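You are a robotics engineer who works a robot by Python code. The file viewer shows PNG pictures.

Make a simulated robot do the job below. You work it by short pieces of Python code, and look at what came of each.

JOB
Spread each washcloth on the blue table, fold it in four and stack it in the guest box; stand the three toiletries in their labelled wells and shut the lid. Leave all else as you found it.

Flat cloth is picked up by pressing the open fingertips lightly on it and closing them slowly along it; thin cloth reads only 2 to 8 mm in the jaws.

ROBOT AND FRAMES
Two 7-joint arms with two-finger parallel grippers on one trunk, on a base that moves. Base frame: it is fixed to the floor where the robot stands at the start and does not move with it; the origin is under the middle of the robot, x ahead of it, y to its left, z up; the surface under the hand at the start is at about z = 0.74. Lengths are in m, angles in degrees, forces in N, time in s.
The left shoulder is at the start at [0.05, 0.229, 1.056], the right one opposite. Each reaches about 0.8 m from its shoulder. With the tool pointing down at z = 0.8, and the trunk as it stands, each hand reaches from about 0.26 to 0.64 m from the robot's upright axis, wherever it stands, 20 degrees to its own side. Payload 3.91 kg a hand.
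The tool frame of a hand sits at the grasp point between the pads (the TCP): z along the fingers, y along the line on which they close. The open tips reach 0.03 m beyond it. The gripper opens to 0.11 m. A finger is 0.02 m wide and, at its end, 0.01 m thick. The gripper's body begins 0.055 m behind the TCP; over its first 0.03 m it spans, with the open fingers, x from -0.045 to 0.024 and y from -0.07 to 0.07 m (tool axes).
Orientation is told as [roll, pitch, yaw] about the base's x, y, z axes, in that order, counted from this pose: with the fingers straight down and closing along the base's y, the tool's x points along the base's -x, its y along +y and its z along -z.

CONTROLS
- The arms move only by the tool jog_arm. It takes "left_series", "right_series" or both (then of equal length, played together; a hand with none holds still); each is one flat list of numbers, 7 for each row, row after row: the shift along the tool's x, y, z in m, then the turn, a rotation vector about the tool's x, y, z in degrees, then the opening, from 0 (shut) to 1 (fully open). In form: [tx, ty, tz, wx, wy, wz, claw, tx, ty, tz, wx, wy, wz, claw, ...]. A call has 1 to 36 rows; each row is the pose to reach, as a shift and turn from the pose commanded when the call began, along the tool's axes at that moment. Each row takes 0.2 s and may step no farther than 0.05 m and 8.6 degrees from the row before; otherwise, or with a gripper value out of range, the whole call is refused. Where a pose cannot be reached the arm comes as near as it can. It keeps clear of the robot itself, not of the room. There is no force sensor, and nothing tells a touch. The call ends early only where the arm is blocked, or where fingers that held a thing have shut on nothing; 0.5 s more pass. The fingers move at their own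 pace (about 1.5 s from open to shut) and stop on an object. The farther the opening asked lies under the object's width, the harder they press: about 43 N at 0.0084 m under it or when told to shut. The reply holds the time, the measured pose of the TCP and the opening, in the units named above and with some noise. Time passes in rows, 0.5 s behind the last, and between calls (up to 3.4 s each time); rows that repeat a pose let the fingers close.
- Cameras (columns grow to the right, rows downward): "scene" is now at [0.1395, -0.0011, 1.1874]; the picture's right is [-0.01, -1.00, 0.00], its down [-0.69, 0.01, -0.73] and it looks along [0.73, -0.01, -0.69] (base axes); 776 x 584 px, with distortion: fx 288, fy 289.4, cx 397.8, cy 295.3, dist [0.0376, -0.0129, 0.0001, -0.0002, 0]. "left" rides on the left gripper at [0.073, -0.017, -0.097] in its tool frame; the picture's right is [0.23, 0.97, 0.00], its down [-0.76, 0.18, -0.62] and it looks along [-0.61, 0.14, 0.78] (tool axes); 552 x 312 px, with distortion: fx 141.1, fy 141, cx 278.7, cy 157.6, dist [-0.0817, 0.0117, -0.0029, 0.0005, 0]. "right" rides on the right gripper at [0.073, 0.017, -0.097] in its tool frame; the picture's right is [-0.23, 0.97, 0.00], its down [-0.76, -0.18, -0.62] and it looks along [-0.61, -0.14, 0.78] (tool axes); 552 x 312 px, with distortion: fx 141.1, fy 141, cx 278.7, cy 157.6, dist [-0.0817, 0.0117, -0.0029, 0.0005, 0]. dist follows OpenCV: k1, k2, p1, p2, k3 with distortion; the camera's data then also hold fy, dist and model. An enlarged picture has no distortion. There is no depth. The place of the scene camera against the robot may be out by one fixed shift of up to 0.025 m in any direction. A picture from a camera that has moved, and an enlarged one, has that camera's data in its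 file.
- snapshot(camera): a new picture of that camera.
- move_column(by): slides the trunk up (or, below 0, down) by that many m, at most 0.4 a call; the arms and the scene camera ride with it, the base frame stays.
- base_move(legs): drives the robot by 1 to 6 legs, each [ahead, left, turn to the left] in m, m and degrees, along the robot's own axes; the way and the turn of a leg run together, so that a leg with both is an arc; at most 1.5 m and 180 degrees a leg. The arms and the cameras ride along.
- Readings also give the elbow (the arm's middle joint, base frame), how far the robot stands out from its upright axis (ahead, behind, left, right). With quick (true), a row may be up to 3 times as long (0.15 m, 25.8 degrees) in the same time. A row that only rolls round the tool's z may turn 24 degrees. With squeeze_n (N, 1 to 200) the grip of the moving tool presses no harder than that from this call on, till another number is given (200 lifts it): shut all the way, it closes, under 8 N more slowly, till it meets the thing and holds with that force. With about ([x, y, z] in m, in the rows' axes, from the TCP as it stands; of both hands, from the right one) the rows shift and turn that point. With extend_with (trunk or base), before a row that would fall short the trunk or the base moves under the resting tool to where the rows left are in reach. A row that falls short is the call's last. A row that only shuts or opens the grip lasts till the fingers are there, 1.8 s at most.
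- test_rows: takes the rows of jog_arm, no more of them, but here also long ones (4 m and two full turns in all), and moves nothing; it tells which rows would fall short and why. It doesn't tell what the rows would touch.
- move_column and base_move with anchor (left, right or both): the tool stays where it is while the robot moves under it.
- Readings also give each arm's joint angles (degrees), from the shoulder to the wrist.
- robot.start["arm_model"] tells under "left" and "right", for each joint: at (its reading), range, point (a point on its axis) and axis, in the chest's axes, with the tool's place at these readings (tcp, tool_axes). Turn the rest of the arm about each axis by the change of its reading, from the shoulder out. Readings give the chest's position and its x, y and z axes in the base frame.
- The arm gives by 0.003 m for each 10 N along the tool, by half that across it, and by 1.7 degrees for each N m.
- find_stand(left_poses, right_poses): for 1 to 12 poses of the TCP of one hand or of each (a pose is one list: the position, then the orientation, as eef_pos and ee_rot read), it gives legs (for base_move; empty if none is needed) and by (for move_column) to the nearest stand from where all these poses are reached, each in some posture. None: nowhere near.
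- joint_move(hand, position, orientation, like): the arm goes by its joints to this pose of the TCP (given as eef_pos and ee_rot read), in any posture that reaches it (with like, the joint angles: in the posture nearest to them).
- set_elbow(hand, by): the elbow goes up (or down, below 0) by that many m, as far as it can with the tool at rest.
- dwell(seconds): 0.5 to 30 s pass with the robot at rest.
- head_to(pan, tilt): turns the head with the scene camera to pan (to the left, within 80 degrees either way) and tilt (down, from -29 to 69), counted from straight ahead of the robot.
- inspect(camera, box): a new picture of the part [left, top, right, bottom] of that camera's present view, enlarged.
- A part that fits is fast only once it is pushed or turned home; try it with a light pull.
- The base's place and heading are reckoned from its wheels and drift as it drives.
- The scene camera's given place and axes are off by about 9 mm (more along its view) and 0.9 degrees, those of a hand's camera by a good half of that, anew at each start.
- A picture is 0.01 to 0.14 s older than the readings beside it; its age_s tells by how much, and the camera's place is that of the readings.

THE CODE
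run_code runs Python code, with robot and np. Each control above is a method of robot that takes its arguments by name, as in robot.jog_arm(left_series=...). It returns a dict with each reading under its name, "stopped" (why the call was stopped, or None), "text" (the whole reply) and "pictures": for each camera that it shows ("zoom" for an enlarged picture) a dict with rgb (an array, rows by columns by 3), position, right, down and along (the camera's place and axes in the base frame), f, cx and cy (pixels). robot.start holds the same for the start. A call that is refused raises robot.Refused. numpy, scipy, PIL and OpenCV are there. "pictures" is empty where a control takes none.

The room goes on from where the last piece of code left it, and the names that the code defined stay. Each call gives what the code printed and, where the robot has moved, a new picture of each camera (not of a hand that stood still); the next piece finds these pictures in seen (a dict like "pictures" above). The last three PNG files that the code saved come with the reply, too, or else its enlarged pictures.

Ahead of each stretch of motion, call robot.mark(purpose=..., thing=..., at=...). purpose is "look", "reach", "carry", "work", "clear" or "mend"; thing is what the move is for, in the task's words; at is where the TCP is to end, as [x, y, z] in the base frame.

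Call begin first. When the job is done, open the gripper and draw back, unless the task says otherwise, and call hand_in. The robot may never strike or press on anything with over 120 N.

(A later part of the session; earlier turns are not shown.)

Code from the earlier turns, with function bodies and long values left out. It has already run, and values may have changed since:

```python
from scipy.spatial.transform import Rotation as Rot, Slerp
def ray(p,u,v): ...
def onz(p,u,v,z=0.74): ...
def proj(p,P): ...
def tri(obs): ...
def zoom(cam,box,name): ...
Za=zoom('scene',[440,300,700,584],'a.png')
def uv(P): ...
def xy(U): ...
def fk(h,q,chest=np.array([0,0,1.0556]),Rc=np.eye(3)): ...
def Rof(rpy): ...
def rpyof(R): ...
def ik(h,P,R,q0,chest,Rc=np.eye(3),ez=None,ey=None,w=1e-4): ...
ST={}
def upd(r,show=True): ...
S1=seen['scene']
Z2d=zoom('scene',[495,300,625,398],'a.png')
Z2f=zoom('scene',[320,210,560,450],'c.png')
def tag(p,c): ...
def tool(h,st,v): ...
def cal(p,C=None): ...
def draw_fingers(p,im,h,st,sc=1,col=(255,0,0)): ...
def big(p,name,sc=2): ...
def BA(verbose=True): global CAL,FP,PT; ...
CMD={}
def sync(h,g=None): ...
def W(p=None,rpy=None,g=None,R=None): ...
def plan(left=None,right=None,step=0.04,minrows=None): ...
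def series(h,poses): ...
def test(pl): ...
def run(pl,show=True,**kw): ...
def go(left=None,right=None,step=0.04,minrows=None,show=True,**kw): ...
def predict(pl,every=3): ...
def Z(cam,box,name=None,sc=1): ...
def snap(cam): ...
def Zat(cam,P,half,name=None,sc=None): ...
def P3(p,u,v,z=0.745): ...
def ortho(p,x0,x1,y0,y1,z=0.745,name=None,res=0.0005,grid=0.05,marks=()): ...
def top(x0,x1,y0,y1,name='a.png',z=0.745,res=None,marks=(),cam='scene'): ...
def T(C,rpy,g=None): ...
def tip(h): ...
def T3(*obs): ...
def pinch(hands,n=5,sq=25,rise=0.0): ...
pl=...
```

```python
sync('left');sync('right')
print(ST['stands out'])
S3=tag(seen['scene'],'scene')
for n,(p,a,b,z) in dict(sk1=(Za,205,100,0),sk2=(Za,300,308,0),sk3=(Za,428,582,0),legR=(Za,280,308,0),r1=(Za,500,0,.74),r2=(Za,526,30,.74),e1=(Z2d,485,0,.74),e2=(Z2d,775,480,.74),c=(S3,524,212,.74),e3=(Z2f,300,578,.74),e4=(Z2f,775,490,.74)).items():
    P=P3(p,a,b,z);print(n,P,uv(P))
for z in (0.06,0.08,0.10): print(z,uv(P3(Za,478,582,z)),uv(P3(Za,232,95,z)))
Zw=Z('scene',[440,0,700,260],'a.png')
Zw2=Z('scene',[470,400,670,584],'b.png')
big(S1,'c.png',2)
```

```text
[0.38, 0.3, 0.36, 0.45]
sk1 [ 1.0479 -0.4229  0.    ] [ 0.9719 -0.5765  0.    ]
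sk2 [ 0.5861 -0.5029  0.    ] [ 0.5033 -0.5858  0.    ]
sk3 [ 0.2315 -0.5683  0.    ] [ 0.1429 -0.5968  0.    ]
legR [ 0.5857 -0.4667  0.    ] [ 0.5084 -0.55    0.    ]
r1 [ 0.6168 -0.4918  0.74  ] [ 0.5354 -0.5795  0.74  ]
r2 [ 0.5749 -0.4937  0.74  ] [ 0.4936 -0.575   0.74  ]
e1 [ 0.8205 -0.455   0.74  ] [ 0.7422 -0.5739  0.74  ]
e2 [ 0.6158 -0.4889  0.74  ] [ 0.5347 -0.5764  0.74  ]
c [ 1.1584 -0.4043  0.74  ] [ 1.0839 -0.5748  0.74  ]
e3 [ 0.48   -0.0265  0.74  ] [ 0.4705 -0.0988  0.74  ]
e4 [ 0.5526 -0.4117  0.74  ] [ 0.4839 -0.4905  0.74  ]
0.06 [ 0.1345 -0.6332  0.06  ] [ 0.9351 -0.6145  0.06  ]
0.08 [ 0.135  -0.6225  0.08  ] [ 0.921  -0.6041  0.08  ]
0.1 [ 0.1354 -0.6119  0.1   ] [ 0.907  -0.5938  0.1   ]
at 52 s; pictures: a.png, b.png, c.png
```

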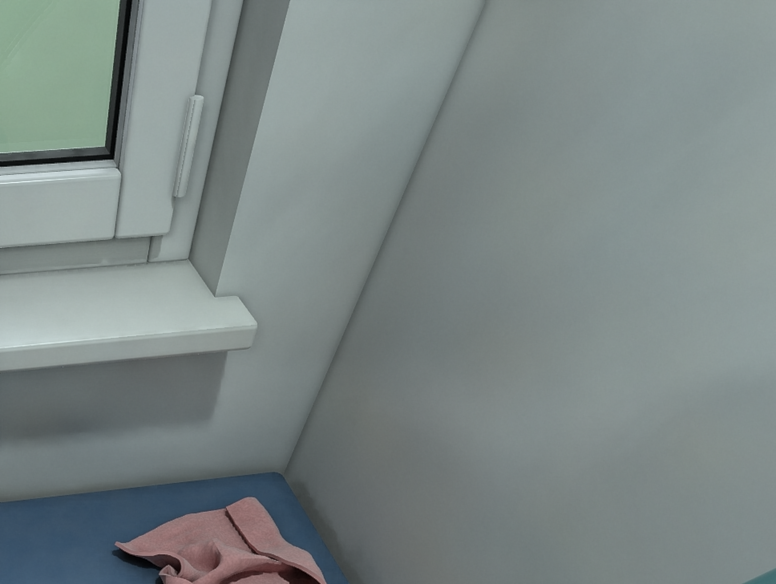

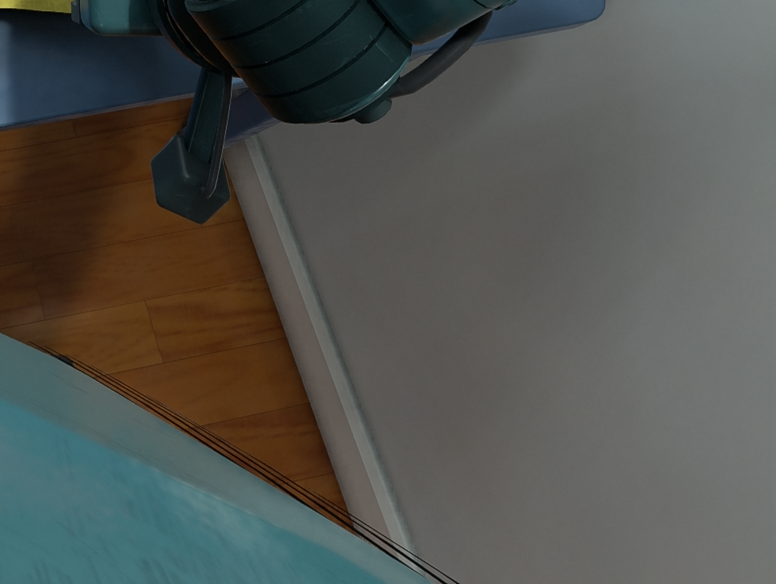

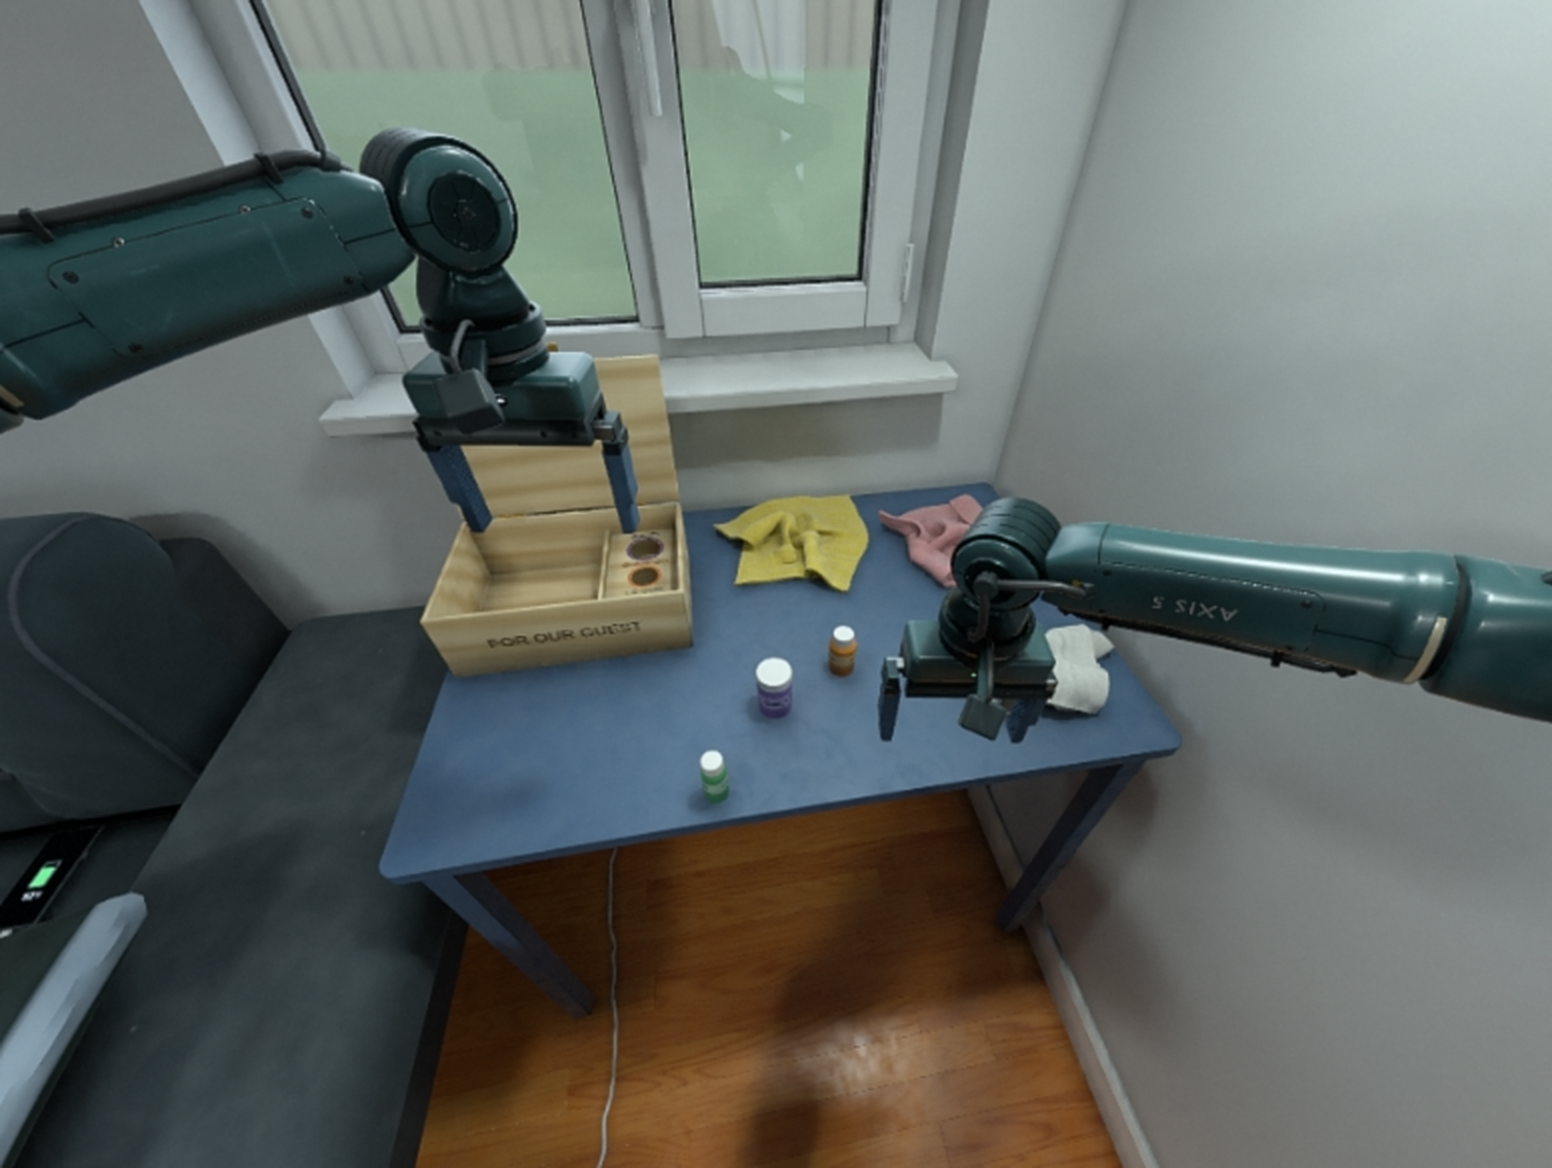

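```python
_upd=upd
def upd(r,show=True):
    global LAST; LAST=r['text']
    first=r['text'].split('time:')[0].strip()
    if first: print('NOTE',first)
    return _upd(r,show)
pl=plan(left=[T([0.562,0.026,0.745],[0,-10,0])],right=[T([0.562,-0.189,0.752],[0,-10,0])],step=0.012)
test(pl);predict(pl,1)
```

```text
3 rows: every row is in reach
left 0 [0.569 0.025 0.787] [  58.   16. -116.  104.   29.  -74.  110.] e0.000 [0.555 0.295 1.089] v0.208
left 1 [0.567 0.026 0.781] [  59.   16. -115.  101.   36.  -71.  106.] e0.000 [0.556 0.297 1.091] v0.209
left 2 [0.567 0.026 0.776] [  59.   16. -114.   99.   41.  -69.  102.] e0.000 [0.556 0.297 1.092] v0.209
right 0 [ 0.574 -0.188  0.796] [  82.   31. -147.  117. -159.   54.  -55.] e0.000 [ 0.569 -0.378  1.201] v-0.460
right 1 [ 0.57  -0.189  0.788] [  83.   30. -147.  115. -151.   48.  -59.] e0.000 [ 0.571 -0.376  1.204] v-0.458
right 2 [ 0.567 -0.189  0.783] [  83.   30. -147.  113. -145.   45.  -63.] e0.000 [ 0.573 -0.372  1.205] v-0.455
at 52 s; pictures: scene
```

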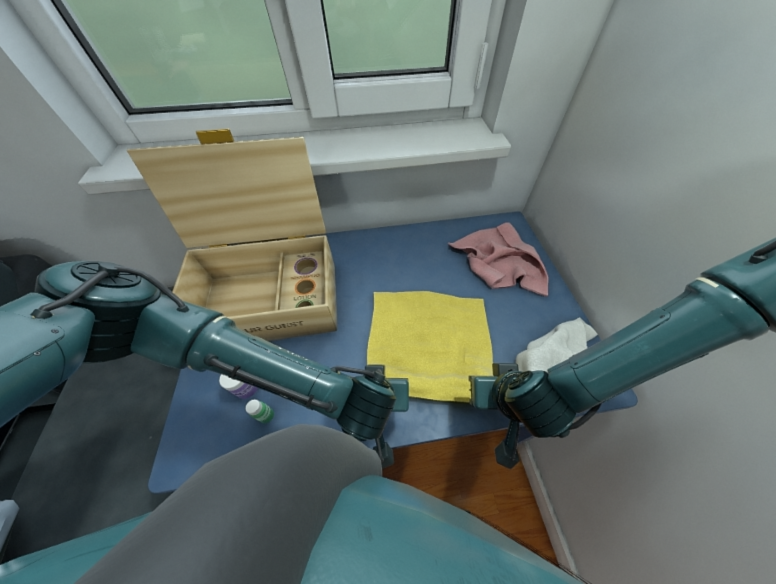

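```python
run(pl)
robot.mark(purpose='clear',thing='yellow washcloth',at=[0.60,0.04,0.85])
go(left=[T([0.562,0.042,0.748],[0,-10,0],0.036),T([0.575,0.044,0.80],[0,-10,0])],right=[T([0.562,-0.205,0.753],[0,-10,0],0.036),T([0.575,-0.207,0.805],[0,-10,0])],step=0.02,minrows=[3,3])
Ty=top(0.48,0.90,-0.29,0.13,'a.png')
```

```text
t 53.1 stopped None base [0.2525, -0.0027, 0.2] chest [0.2512, -0.0001, 1.2555]
  left [0.5671, 0.0258, 0.7771] [-0.4, -10.3, 0.2] gap 0.0043 q [58.9, 16.1, -114.1, 99.7, 40.7, -68.5, 102.5] elb [0.556, 0.2979, 1.0921] v 0.210
  right [0.566, -0.1881, 0.7837] [0.0, -10.4, -0.1] gap 0.004 q [78.9, 34.1, -141.0, 113.3, -145.3, 48.5, -69.1] elb [0.5581, -0.3919, 1.19] v -0.472
  err left [ 0.5 -0.2  0.8] mm [-0.4 -0.3  0.1]
  err right [-0.6  0.9  0.4] mm [-0.  -0.4 -0.1]
t 55.3 stopped None base [0.2525, -0.0027, 0.2] chest [0.2513, -0.0001, 1.2555]
  left [0.5796, 0.045, 0.8309] [0.1, -9.8, 0.1] gap 0.0363 q [65.5, 21.2, -111.6, 108.6, 46.6, -72.7, 100.8] elb [0.5669, 0.3241, 1.1261] v 0.235
  right [0.5787, -0.2077, 0.8358] [0.0, -10.5, -0.1] gap 0.036 q [76.9, 48.8, -126.6, 120.6, -138.4, 57.1, -87.4] elb [0.51, -0.4521, 1.195] v -0.524
  err left [-0.   1.  -0.4] mm [0.1 0.2 0.1]
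  err right [-0.9 -0.7 -0.5] mm [-0.  -0.5 -0.1]
at 55 s; pictures: scene, right, left, a.png
```

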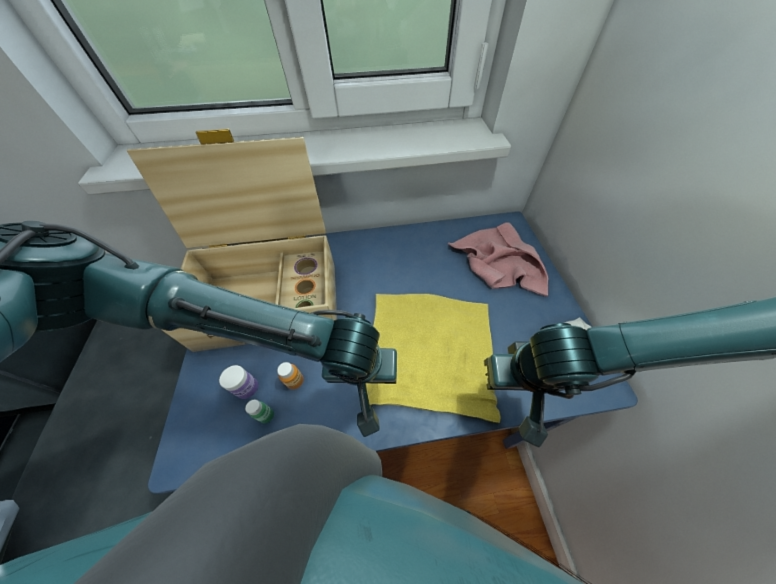

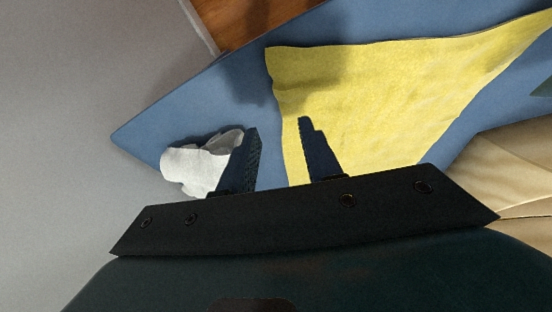

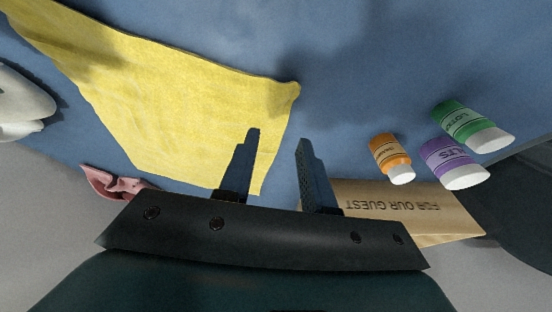

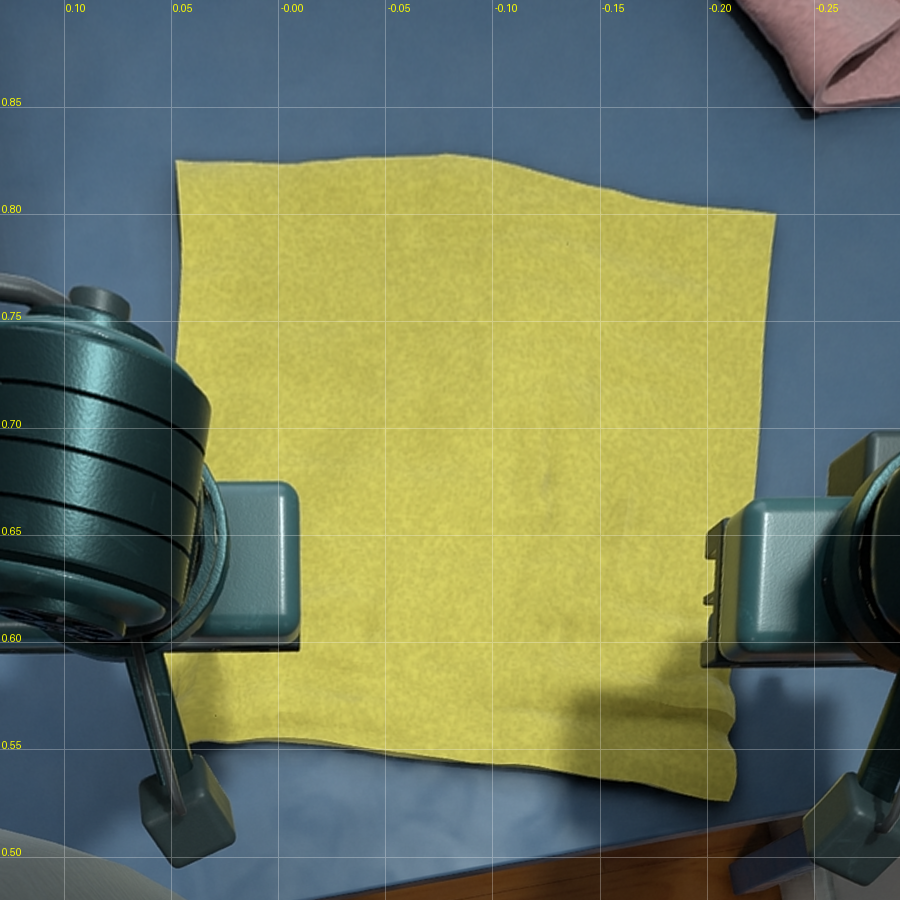

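```python
Zl=Zat('left',[0.555,0.045,0.745],55,'a.png');Zr=Zat('right',[0.54,-0.2,0.75],55,'b.png')
Ll=snap('left');ortho(Ll,0.50,0.72,-0.1,0.12,0.744,'c.png',0.0003,grid=0.02);
```

```text
at 55 s; pictures: a.png, b.png, c.png
```

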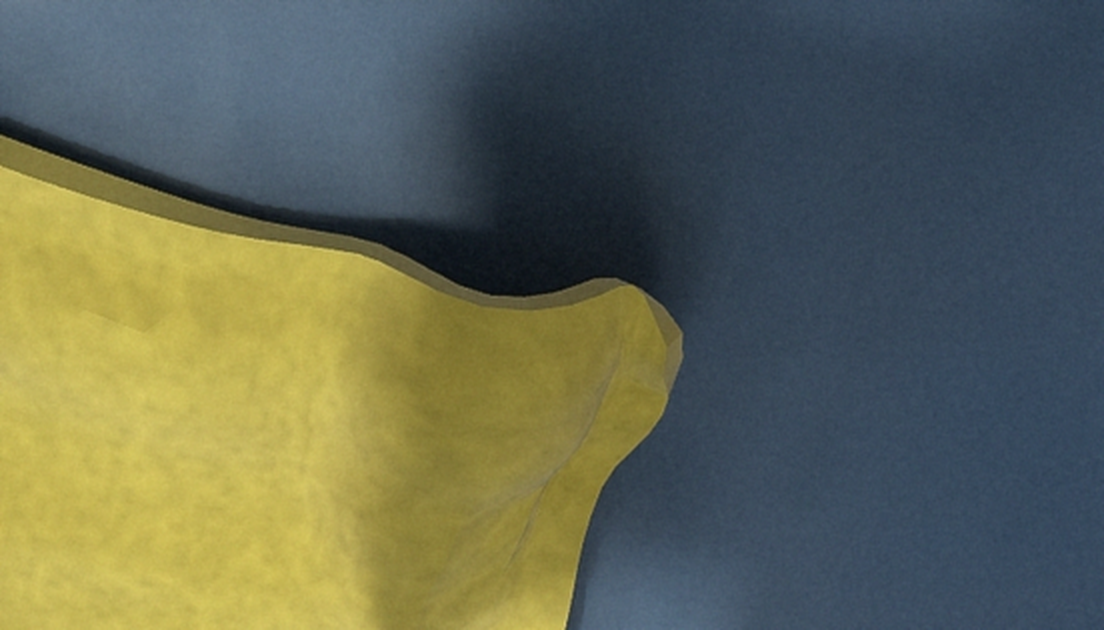

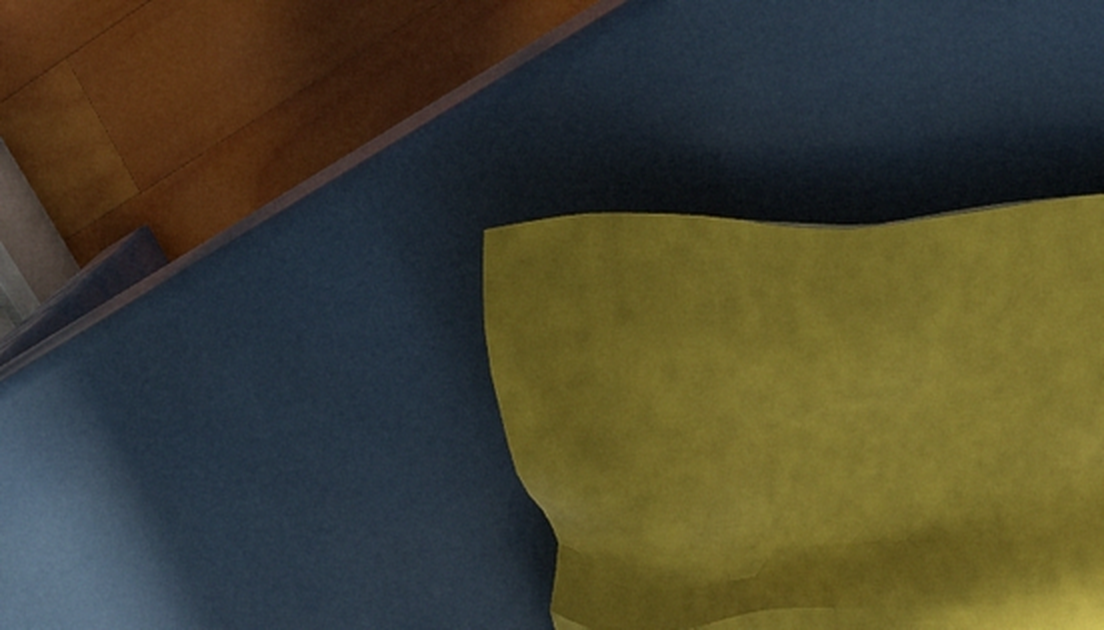

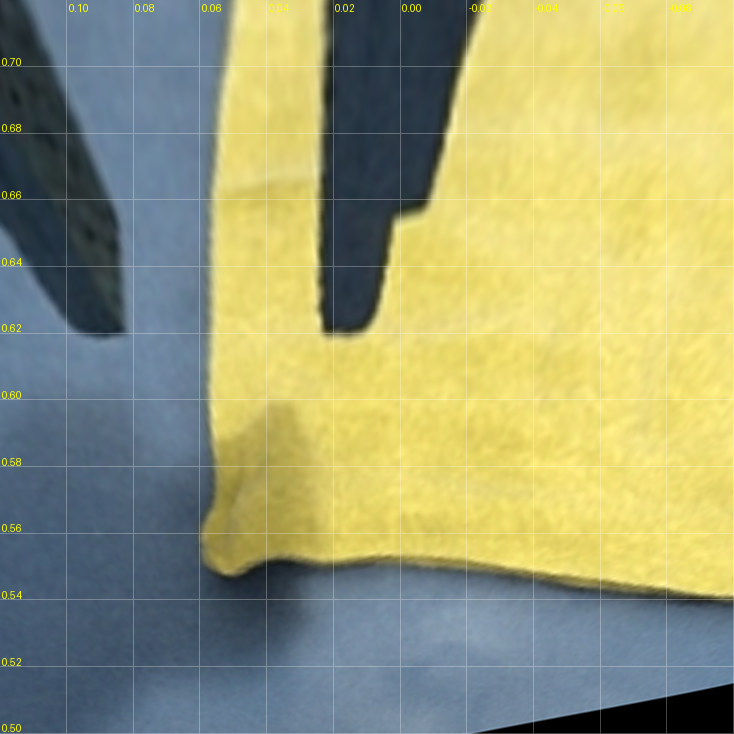

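```python
robot.mark(purpose='reach',thing='yellow washcloth, far corners (step clear of the wall)',at=[0.80,0.03,0.77])
r=upd(robot.base_move(legs=[[0,0.05,0]]));sync('left');sync('right')
Ty=top(0.48,0.90,-0.29,0.13,'a.png')
Zb_=Z('scene',[120,120,380,360],'b.png')
print(proj(cal(Zb_),[PT[k] for k in('FRtop','FLtop','BRtop','wS','wH')]))
```

```text
t 56.7 stopped None base [0.2491, 0.0498, -0.1] chest [0.2507, 0.051, 1.2557]
  left [0.5788, 0.0962, 0.8308] [0.1, -9.8, 0.1] gap 0.0363 q [65.5, 21.3, -111.6, 108.6, 46.6, -72.7, 100.8] elb [0.566, 0.375, 1.1259] v 0.285
  right [0.5784, -0.1568, 0.8361] [-0.1, -10.5, -0.1] gap 0.036 q [76.9, 48.8, -126.6, 120.6, -138.4, 57.1, -87.4] elb [0.5089, -0.401, 1.1949] v -0.473
[[633.4863 450.9801]
 [232.5856 503.9299]
 [619.4585 279.3552]
 [568.772  354.269 ]
 [569.5661 404.8741]]
at 57 s; pictures: scene, right, left, a.png, b.png
```

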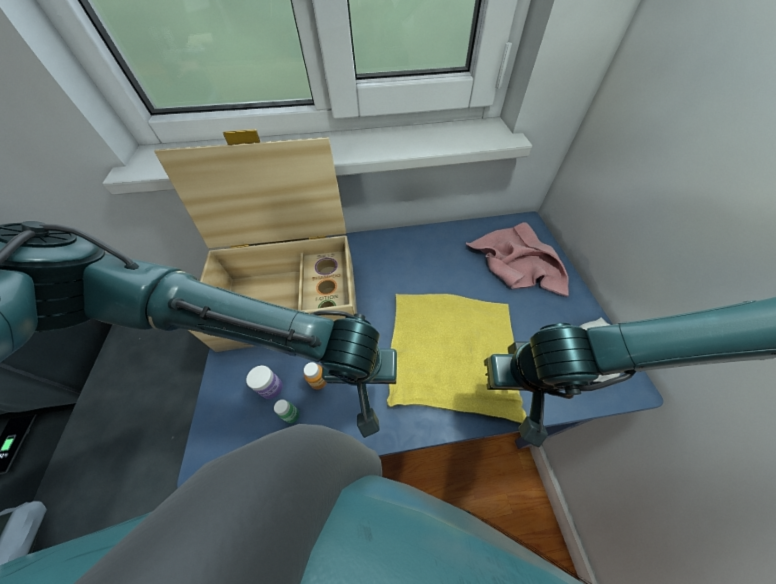

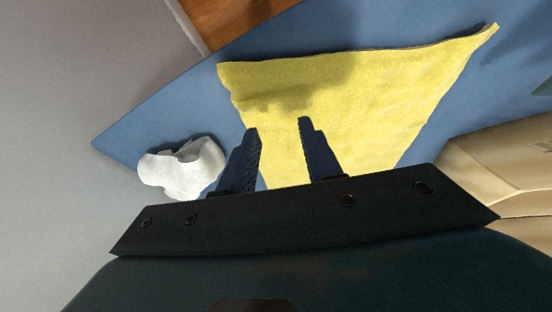

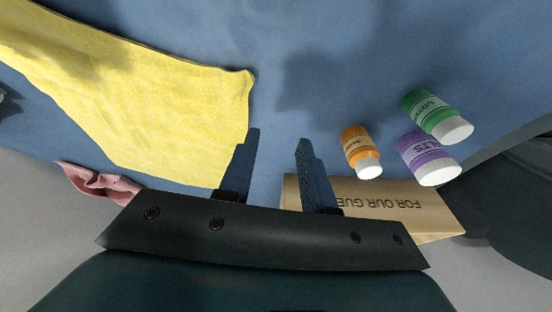

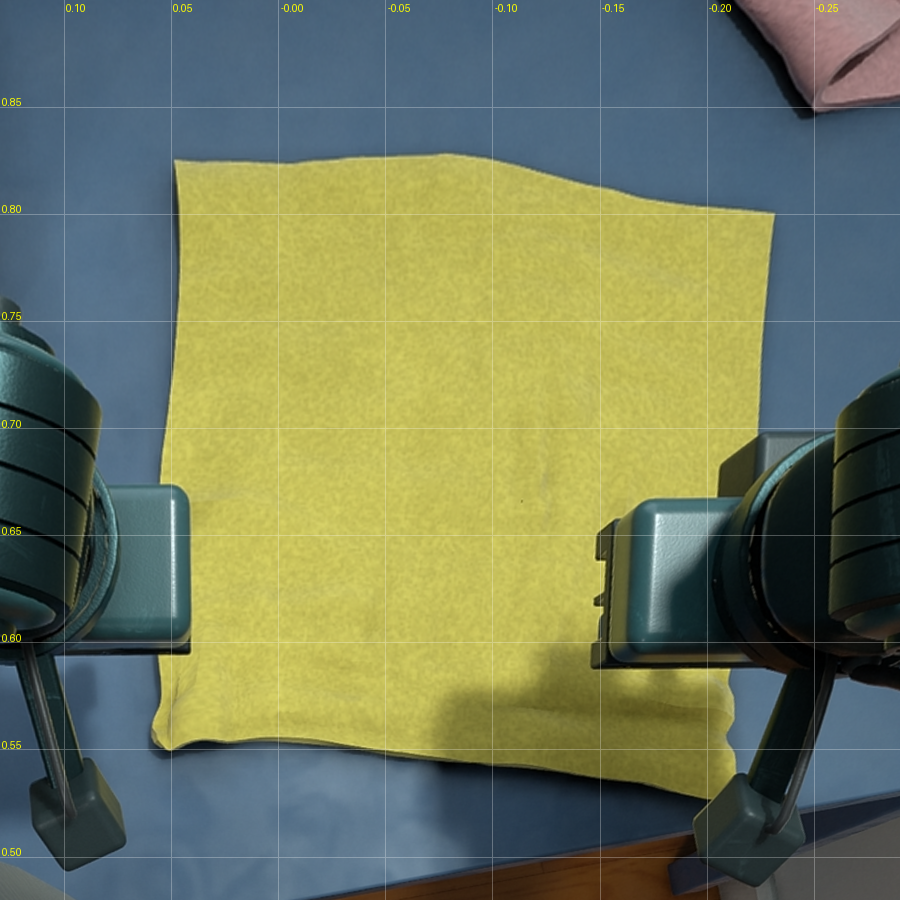

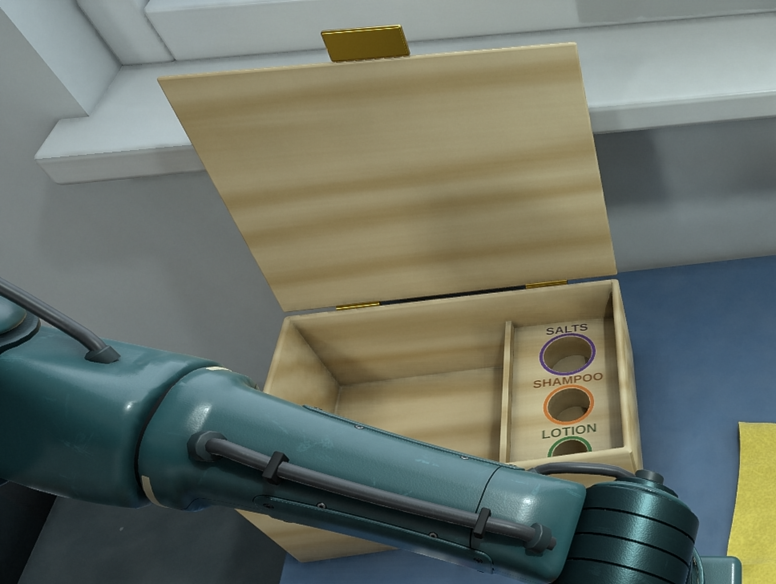

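```python
r=upd(robot.move_column(by=-0.10,anchor='both'));sync('left');sync('right')
pl=plan(left=[T([0.70,0.05,0.81],[0,0,-50],0.036),T([0.808,0.034,0.765],[0,0,-90])],right=[T([0.69,-0.19,0.815],[0,0,-50],0.036),T([0.785,-0.216,0.769],[0,0,-95])])
test(pl);predict(pl,5)
```

```text
t 58.9 stopped None base [0.2491, 0.05, -0.1] chest [0.251, 0.051, 1.1575]
  left [0.5786, 0.0962, 0.8311] [0.2, -9.8, 0.1] gap 0.0363 q [75.0, 23.9, -104.3, 120.5, 57.8, -82.1, 101.9] elb [0.5799, 0.3881, 1.078] v 0.296
  right [0.5782, -0.157, 0.8366] [0.0, -10.5, -0.2] gap 0.036 q [90.8, 55.7, -123.1, 133.4, -124.8, 65.8, -92.7] elb [0.4899, -0.4239, 1.149] v -0.493
15 rows: every row is in reach
left 4 [0.649 0.066 0.838] [  79.   18. -102.  101.   74.  -77.   56.] e0.000 [0.595 0.358 1.097] v0.263
left 9 [0.735 0.044 0.832] [  79.    8. -100.   74.   83.  -76.    4.] e0.000 [0.604 0.304 1.097] v0.209
left 14 [0.808 0.034 0.795] [ 74.  -6. -99.  38.  86. -73. -44.] e0.000 [0.595 0.227 1.072] v0.134
right 4 [ 0.643 -0.176  0.843] [  91.   53. -117.  117. -105.   66.  -84.] e0.000 [ 0.502 -0.415  1.153] v-0.487
right 9 [ 0.721 -0.199  0.837] [  89.   47. -112.   95.  -93.   67.  -67.] e0.000 [ 0.525 -0.393  1.145] v-0.468
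right 14 [ 0.785 -0.216  0.799] [  83.   39. -110.   73.  -88.   64.  -50.] e0.000 [ 0.553 -0.356  1.118] v-0.436
at 59 s; pictures: scene
```

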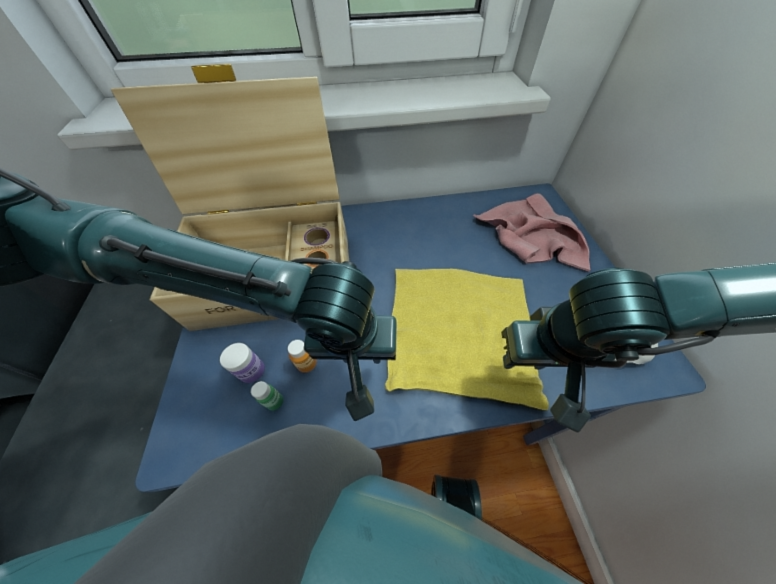

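```python
go(left=[T([0.70,0.05,0.81],[0,0,-50],0.035),T([0.81,0.034,0.762],[0,0,-90])],right=[T([0.69,-0.19,0.815],[0,0,-50],0.035),T([0.787,-0.216,0.766],[0,0,-95])])
def foot(h,z,st=None):
    st=st or ST;g=st[h+'_finger_gap']/2;out=[]
    for s in(1,-1):
        for a,b in((-.01,0),(.01,0),(.01,.01),(-.01,.01)):
            P=tool(h,st,[a,s*(g+b),0.029]);out.append(P[:2])
    return out
def handtop(h,name,z=None,half=0.06,px=75):
    z=z or (0.744 if h=='left' else 0.749);c=tip(h);p=Zat(h,[c[0],c[1],z],px)
    ortho(p,c[0]-half,c[0]+half,c[1]-half,c[1]+half,z,name,half/350,grid=0.02,marks=foot(h,z));return p
handtop('left','a.png');handtop('right','b.png');
```

```text
t 62.7 stopped None base [0.2491, 0.05, -0.1] chest [0.2509, 0.0507, 1.1549]
  left [0.8107, 0.0335, 0.792] [0.1, -0.1, -89.9] gap 0.0363 q [74.2, -6.9, -98.8, 36.6, 85.9, -73.3, -44.7] elb [0.5939, 0.2231, 1.069] v 0.131
  right [0.787, -0.2155, 0.7952] [0.0, 0.1, -94.8] gap 0.036 q [82.0, 38.3, -109.6, 72.4, -88.5, 64.6, -50.3] elb [0.5529, -0.355, 1.113] v -0.435
  err left [ 0.7 -0.5  0. ] mm [-0.1 -0.1  0.1]
  err right [-0.   0.5 -0.8] mm [ 0.1 -0.   0.2]
at 63 s; pictures: scene, right, left, a.png, b.png
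```

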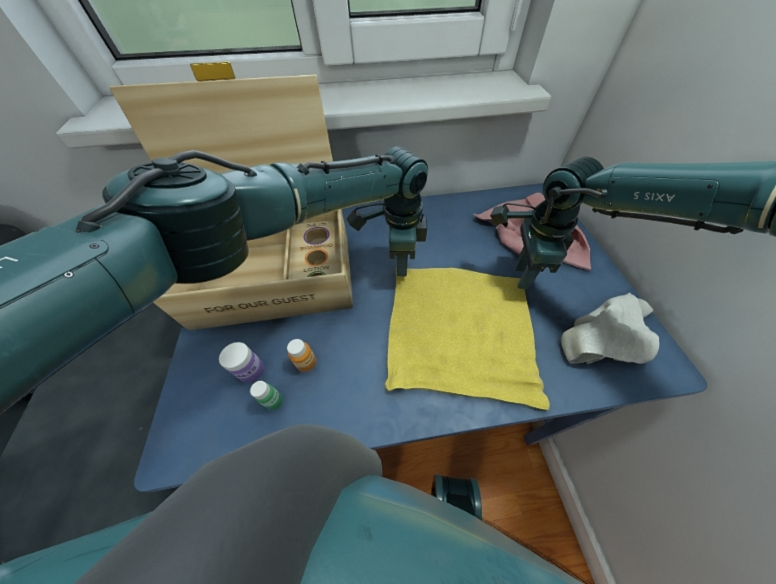

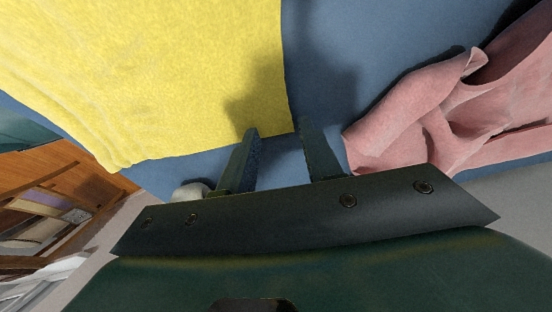

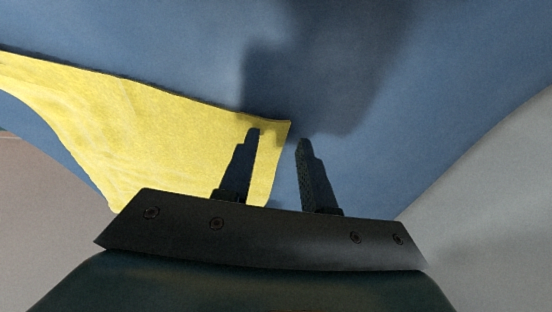

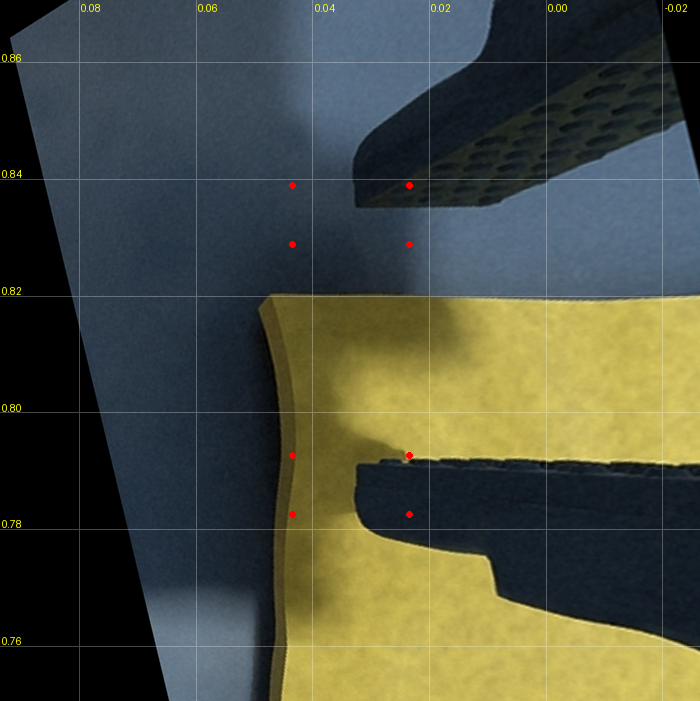

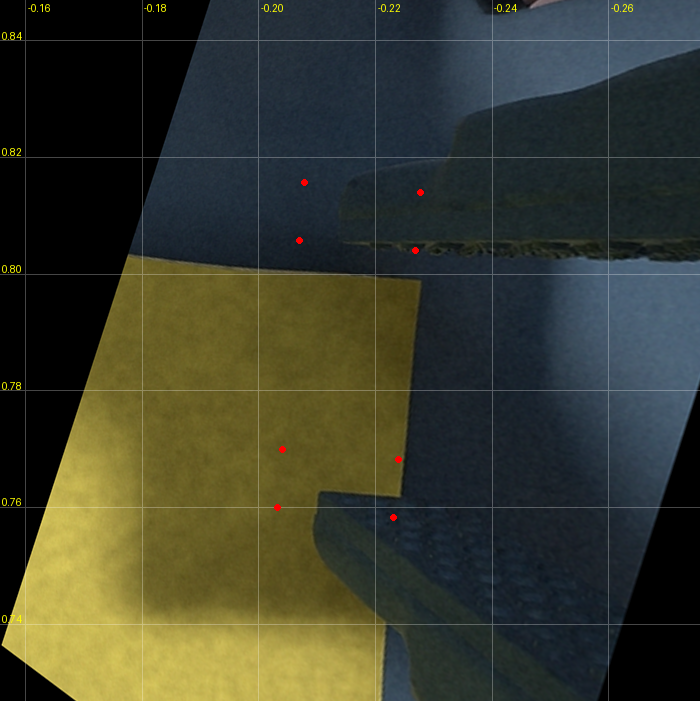

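```python
def press(tg,lo=0.0012,hi=0.005):
    # tg: hand -> (xy, z, rpy); goes down, and 3 mm more where no touch shows
    go(**{h:[T([*c,z],rpy)] for h,(c,z,rpy) in tg.items()},step=0.008,show=False)
    for it in range(3):
        e={h:ST[h+'_eef_pos'][2]-CMD[h]['p'][2] for h in tg};print({h:(round(e[h]*1000,1),tip(h).round(4)) for h in tg})
        more={h:[W(CMD[h]['p']-[0,0,0.003])] for h in tg if e[h]<lo}
        if not more: return True
        go(**more,show=False)
    return False
ok=press({'left':([0.8045,0.032],0.738,[0,0,-90]),'right':([0.784,-0.214],0.7415,[0,0,-95])})
robot.mark(purpose='work',thing='yellow washcloth: pinch the far corners',at=list(CMD['left']['p']))
if ok: pinch(['left','right'],sq=15)
Zl=Zat('left',tip('left'),60,'a.png');Zr=Zat('right',tip('right'),60,'b.png')
```

```text
{'left': (np.float64(3.7), array([0.8058, 0.0321, 0.7417])), 'right': (np.float64(3.4), array([ 0.7842, -0.2137,  0.7449]))}
t 71.9 stopped None base [0.2491, 0.05, -0.1] chest [0.25, 0.051, 1.1549]
  left [0.8047, 0.0311, 0.7715] [-0.1, 0.1, -90.2] gap 0.0046 q [71.7, -8.5, -98.8, 33.5, 84.6, -71.9, -46.0] elb [0.5879, 0.2151, 1.0569] v 0.124
  right [0.7845, -0.213, 0.775] [0.0, 0.1, -94.8] gap 0.0046 q [79.6, 36.9, -109.8, 70.3, -89.2, 62.8, -50.5] elb [0.555, -0.349, 1.1011] v -0.429
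  err left [ 0.2 -0.9  3.5] mm [ 0.1  0.1 -0.2]
  err right [0.5 1.  3.5] mm [ 0.1 -0.   0.2]
at 72 s; pictures: scene, right, left, a.png, b.png
```

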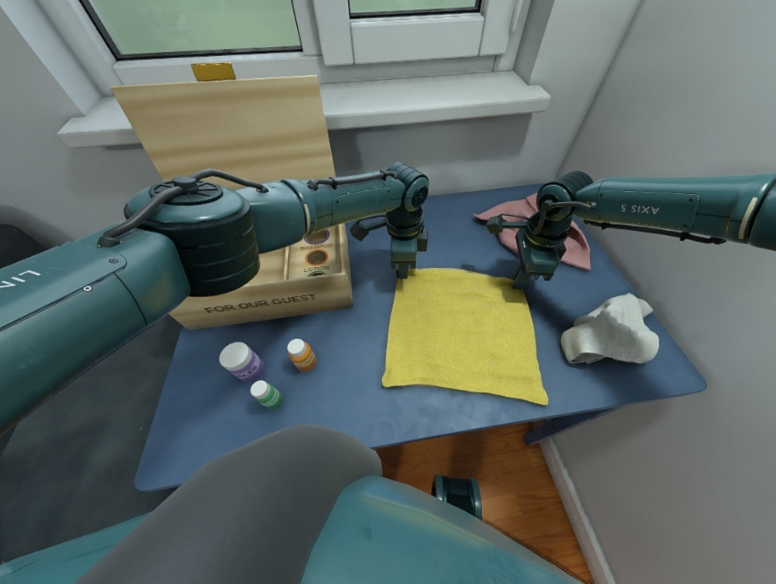

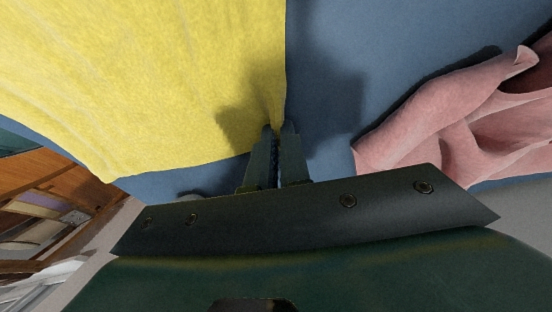

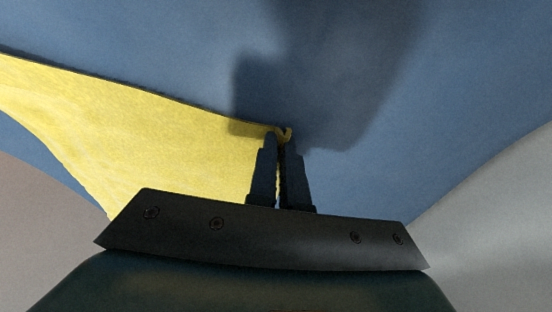

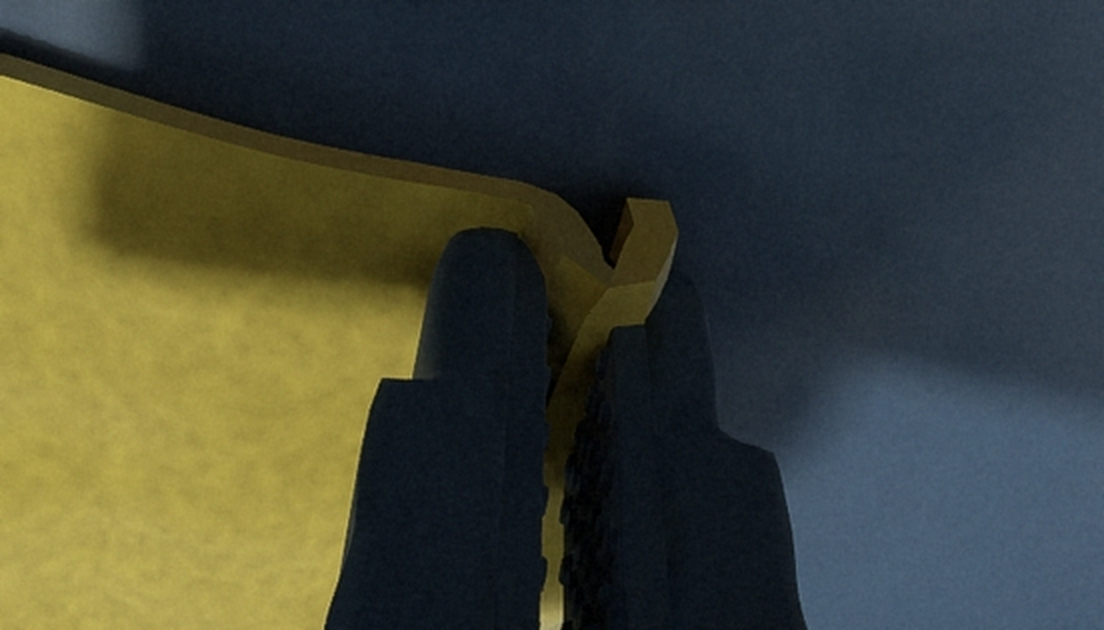

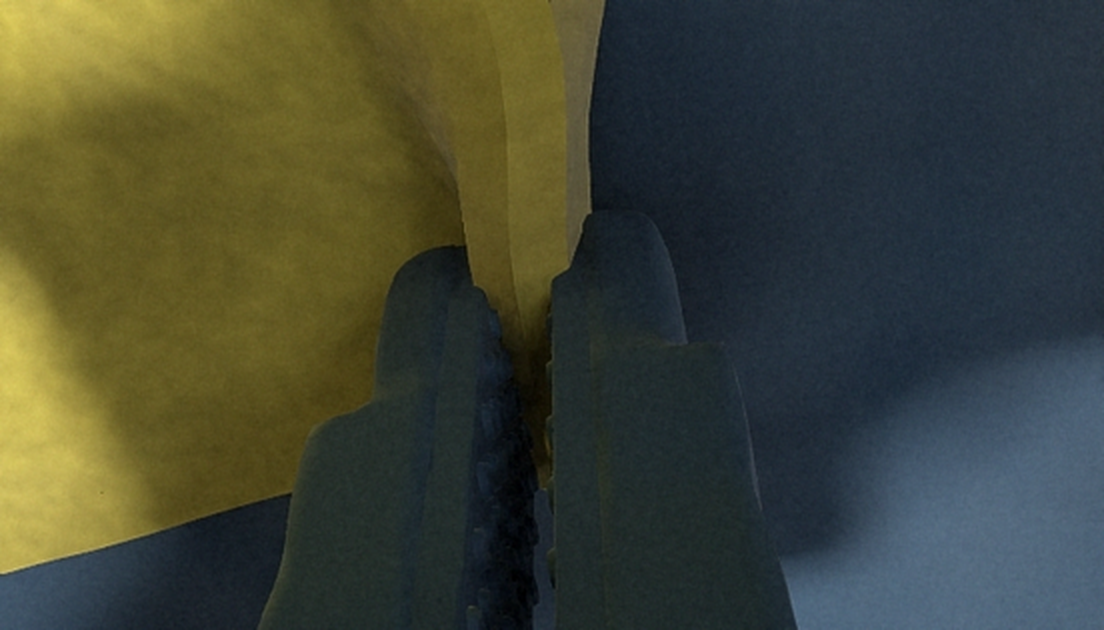

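```python
def ori(yaw,tilt=0,az=0):
    a=np.radians(az);return Rot.from_rotvec(np.radians(tilt)*np.array([np.sin(a),-np.cos(a),0])).as_matrix()@Rof([0,0,yaw])
def V(C,yaw,tilt=0,az=0,g=None):
    R=ori(yaw,tilt,az);return W(np.array(C,float)-R@[0,0,0.03],R=R,g=g)
def tipc(h): return tool(h,ST,[0,0,0.03])
Ty=top(0.48,0.90,-0.29,0.13,'a.png')
pl=plan(left=[V([0.775,0.033,0.80],-92,3,-4),V([0.69,0.038,0.84],-94,12,-4),V([0.62,0.042,0.805],-94,24,-4),V([0.587,0.044,0.775],-94,28,-4)],
        right=[V([0.754,-0.211,0.804],-95,3,-4),V([0.669,-0.206,0.844],-94,12,-4),V([0.599,-0.202,0.809],-94,24,-4),V([0.566,-0.20,0.779],-94,28,-4)],step=0.025)
test(pl);predict(pl,3)
```

```text
13 rows: every row is in reach
left 2 [0.773 0.033 0.83 ] [ 79.   3. -99.  62.  82. -75. -31.] e0.000 [0.604 0.278 1.092] v0.183
left 5 [0.707 0.037 0.866] [  84.   12. -101.   90.   74.  -76.  -12.] e0.000 [0.605 0.324 1.117] v0.229
left 8 [0.645 0.041 0.857] [  83.   14. -105.  109.   59.  -78.    7.] e0.000 [0.602 0.336 1.112] v0.241
left 11 [0.588 0.044 0.816] [  77.   11. -114.  117.   40.  -84.   24.] e0.000 [0.597 0.321 1.076] v0.227
left 12 [0.573 0.045 0.801] [  74.   10. -116.  118.   36.  -85.   27.] e0.000 [0.595 0.314 1.063] v0.221
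right 2 [ 0.752 -0.211  0.834] [  87.   46. -110.   89.  -94.   66.  -40.] e0.000 [ 0.529 -0.388  1.138] v-0.463
right 5 [ 0.686 -0.207  0.87 ] [  92.   58. -112.  113. -106.   67.  -26.] e0.000 [ 0.482 -0.43   1.155] v-0.498
right 8 [ 0.624 -0.203  0.861] [  89.   66. -115.  131. -127.   67.  -11.] e0.000 [ 0.442 -0.454  1.144] v-0.516
right 11 [ 0.567 -0.2    0.82 ] [  76.   69. -121.  140. -158.   68.    6.] e0.000 [ 0.422 -0.461  1.115] v-0.519
right 12 [ 0.552 -0.199  0.805] [  57.   71. -106.  140. -164.   70.    3.] e0.001 [ 0.399 -0.464  1.086] v-0.519
at 72 s; pictures: scene, a.png
```

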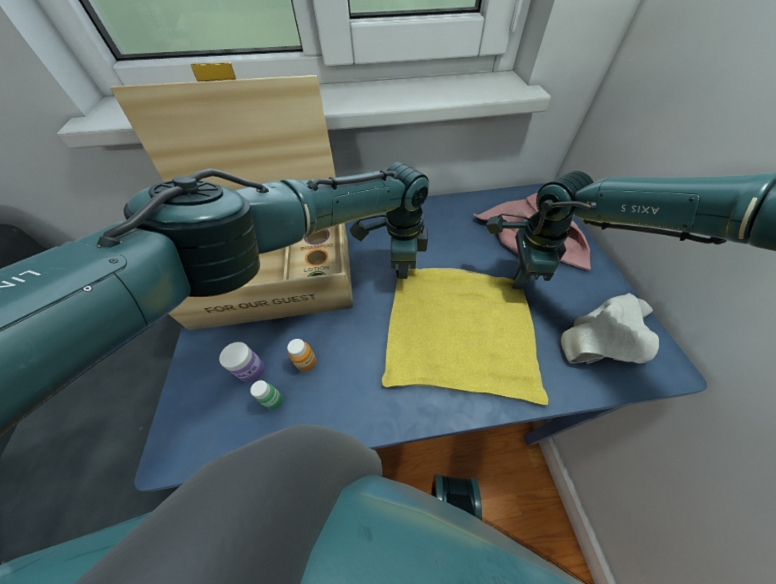

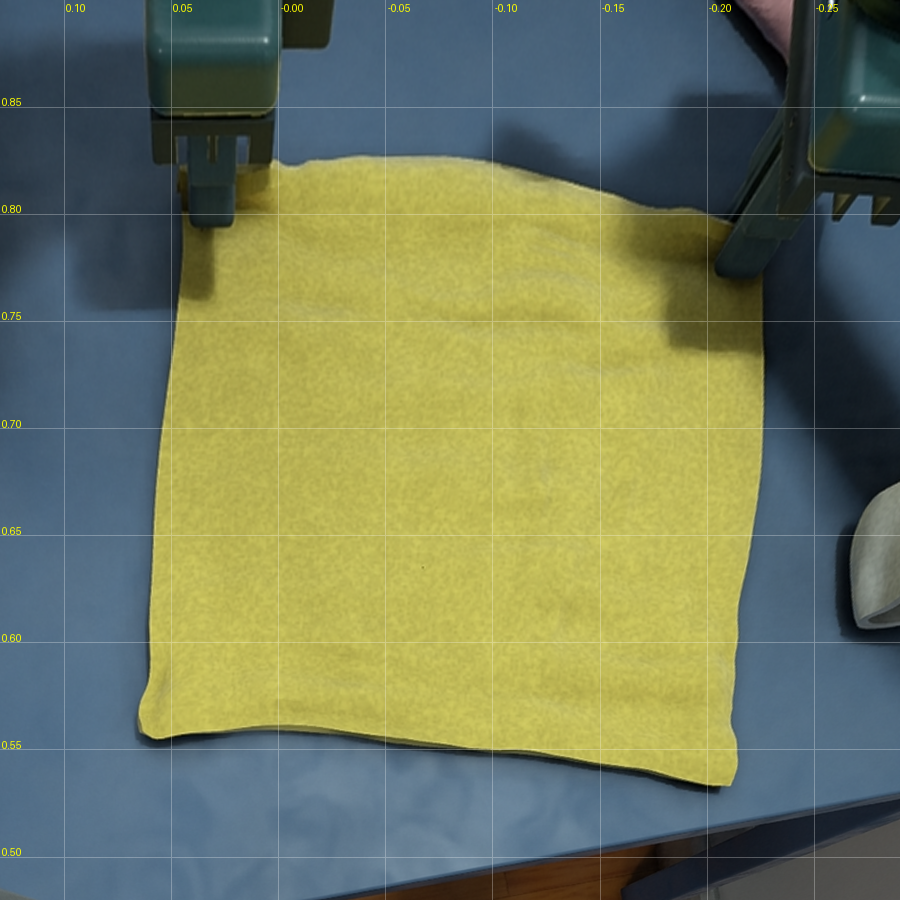

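```python
robot.mark(purpose='work',thing='yellow washcloth: first fold',at=[0.573,0.046,0.787])
go(left=[V([0.775,0.033,0.80],-92,3,-4),V([0.69,0.039,0.84],-94,10,-4),V([0.615,0.044,0.80],-94,19,-4),V([0.582,0.046,0.76],-94,22,-4)],
   right=[V([0.754,-0.211,0.804],-95,3,-4),V([0.669,-0.206,0.844],-94,9,-4),V([0.594,-0.201,0.804],-94,16,-4),V([0.560,-0.199,0.763],-94,18,-4)],step=0.025)
Ty=top(0.48,0.80,-0.26,0.11,'a.png')
Zl=Zat('left',tipc('left'),80,'b.png');Zr=Zat('right',tipc('right'),80,'c.png')
```

```text
t 75.2 stopped None base [0.2491, 0.05, -0.1] chest [0.2508, 0.0507, 1.1554]
  left [0.5713, 0.0468, 0.7878] [22.1, 0.2, -93.9] gap 0.0045 q [76.8, 9.2, -118.1, 115.6, 42.7, -78.8, 26.3] elb [0.5989, 0.312, 1.0762] v 0.218
  right [0.5505, -0.198, 0.7906] [17.9, 0.1, -94.1] gap 0.0045 q [76.3, 65.9, -123.4, 135.9, -149.8, 64.5, 3.9] elb [0.437, -0.4541, 1.1109] v -0.515
  err left [ 0.5  0.  -0. ] mm [ 0.2 -0.1  0.1]
  err right [-0.3  0.4 -0.9] mm [ 0.1  0.1 -0.1]
at 75 s; pictures: scene, right, left, a.png, b.png, c.png
```

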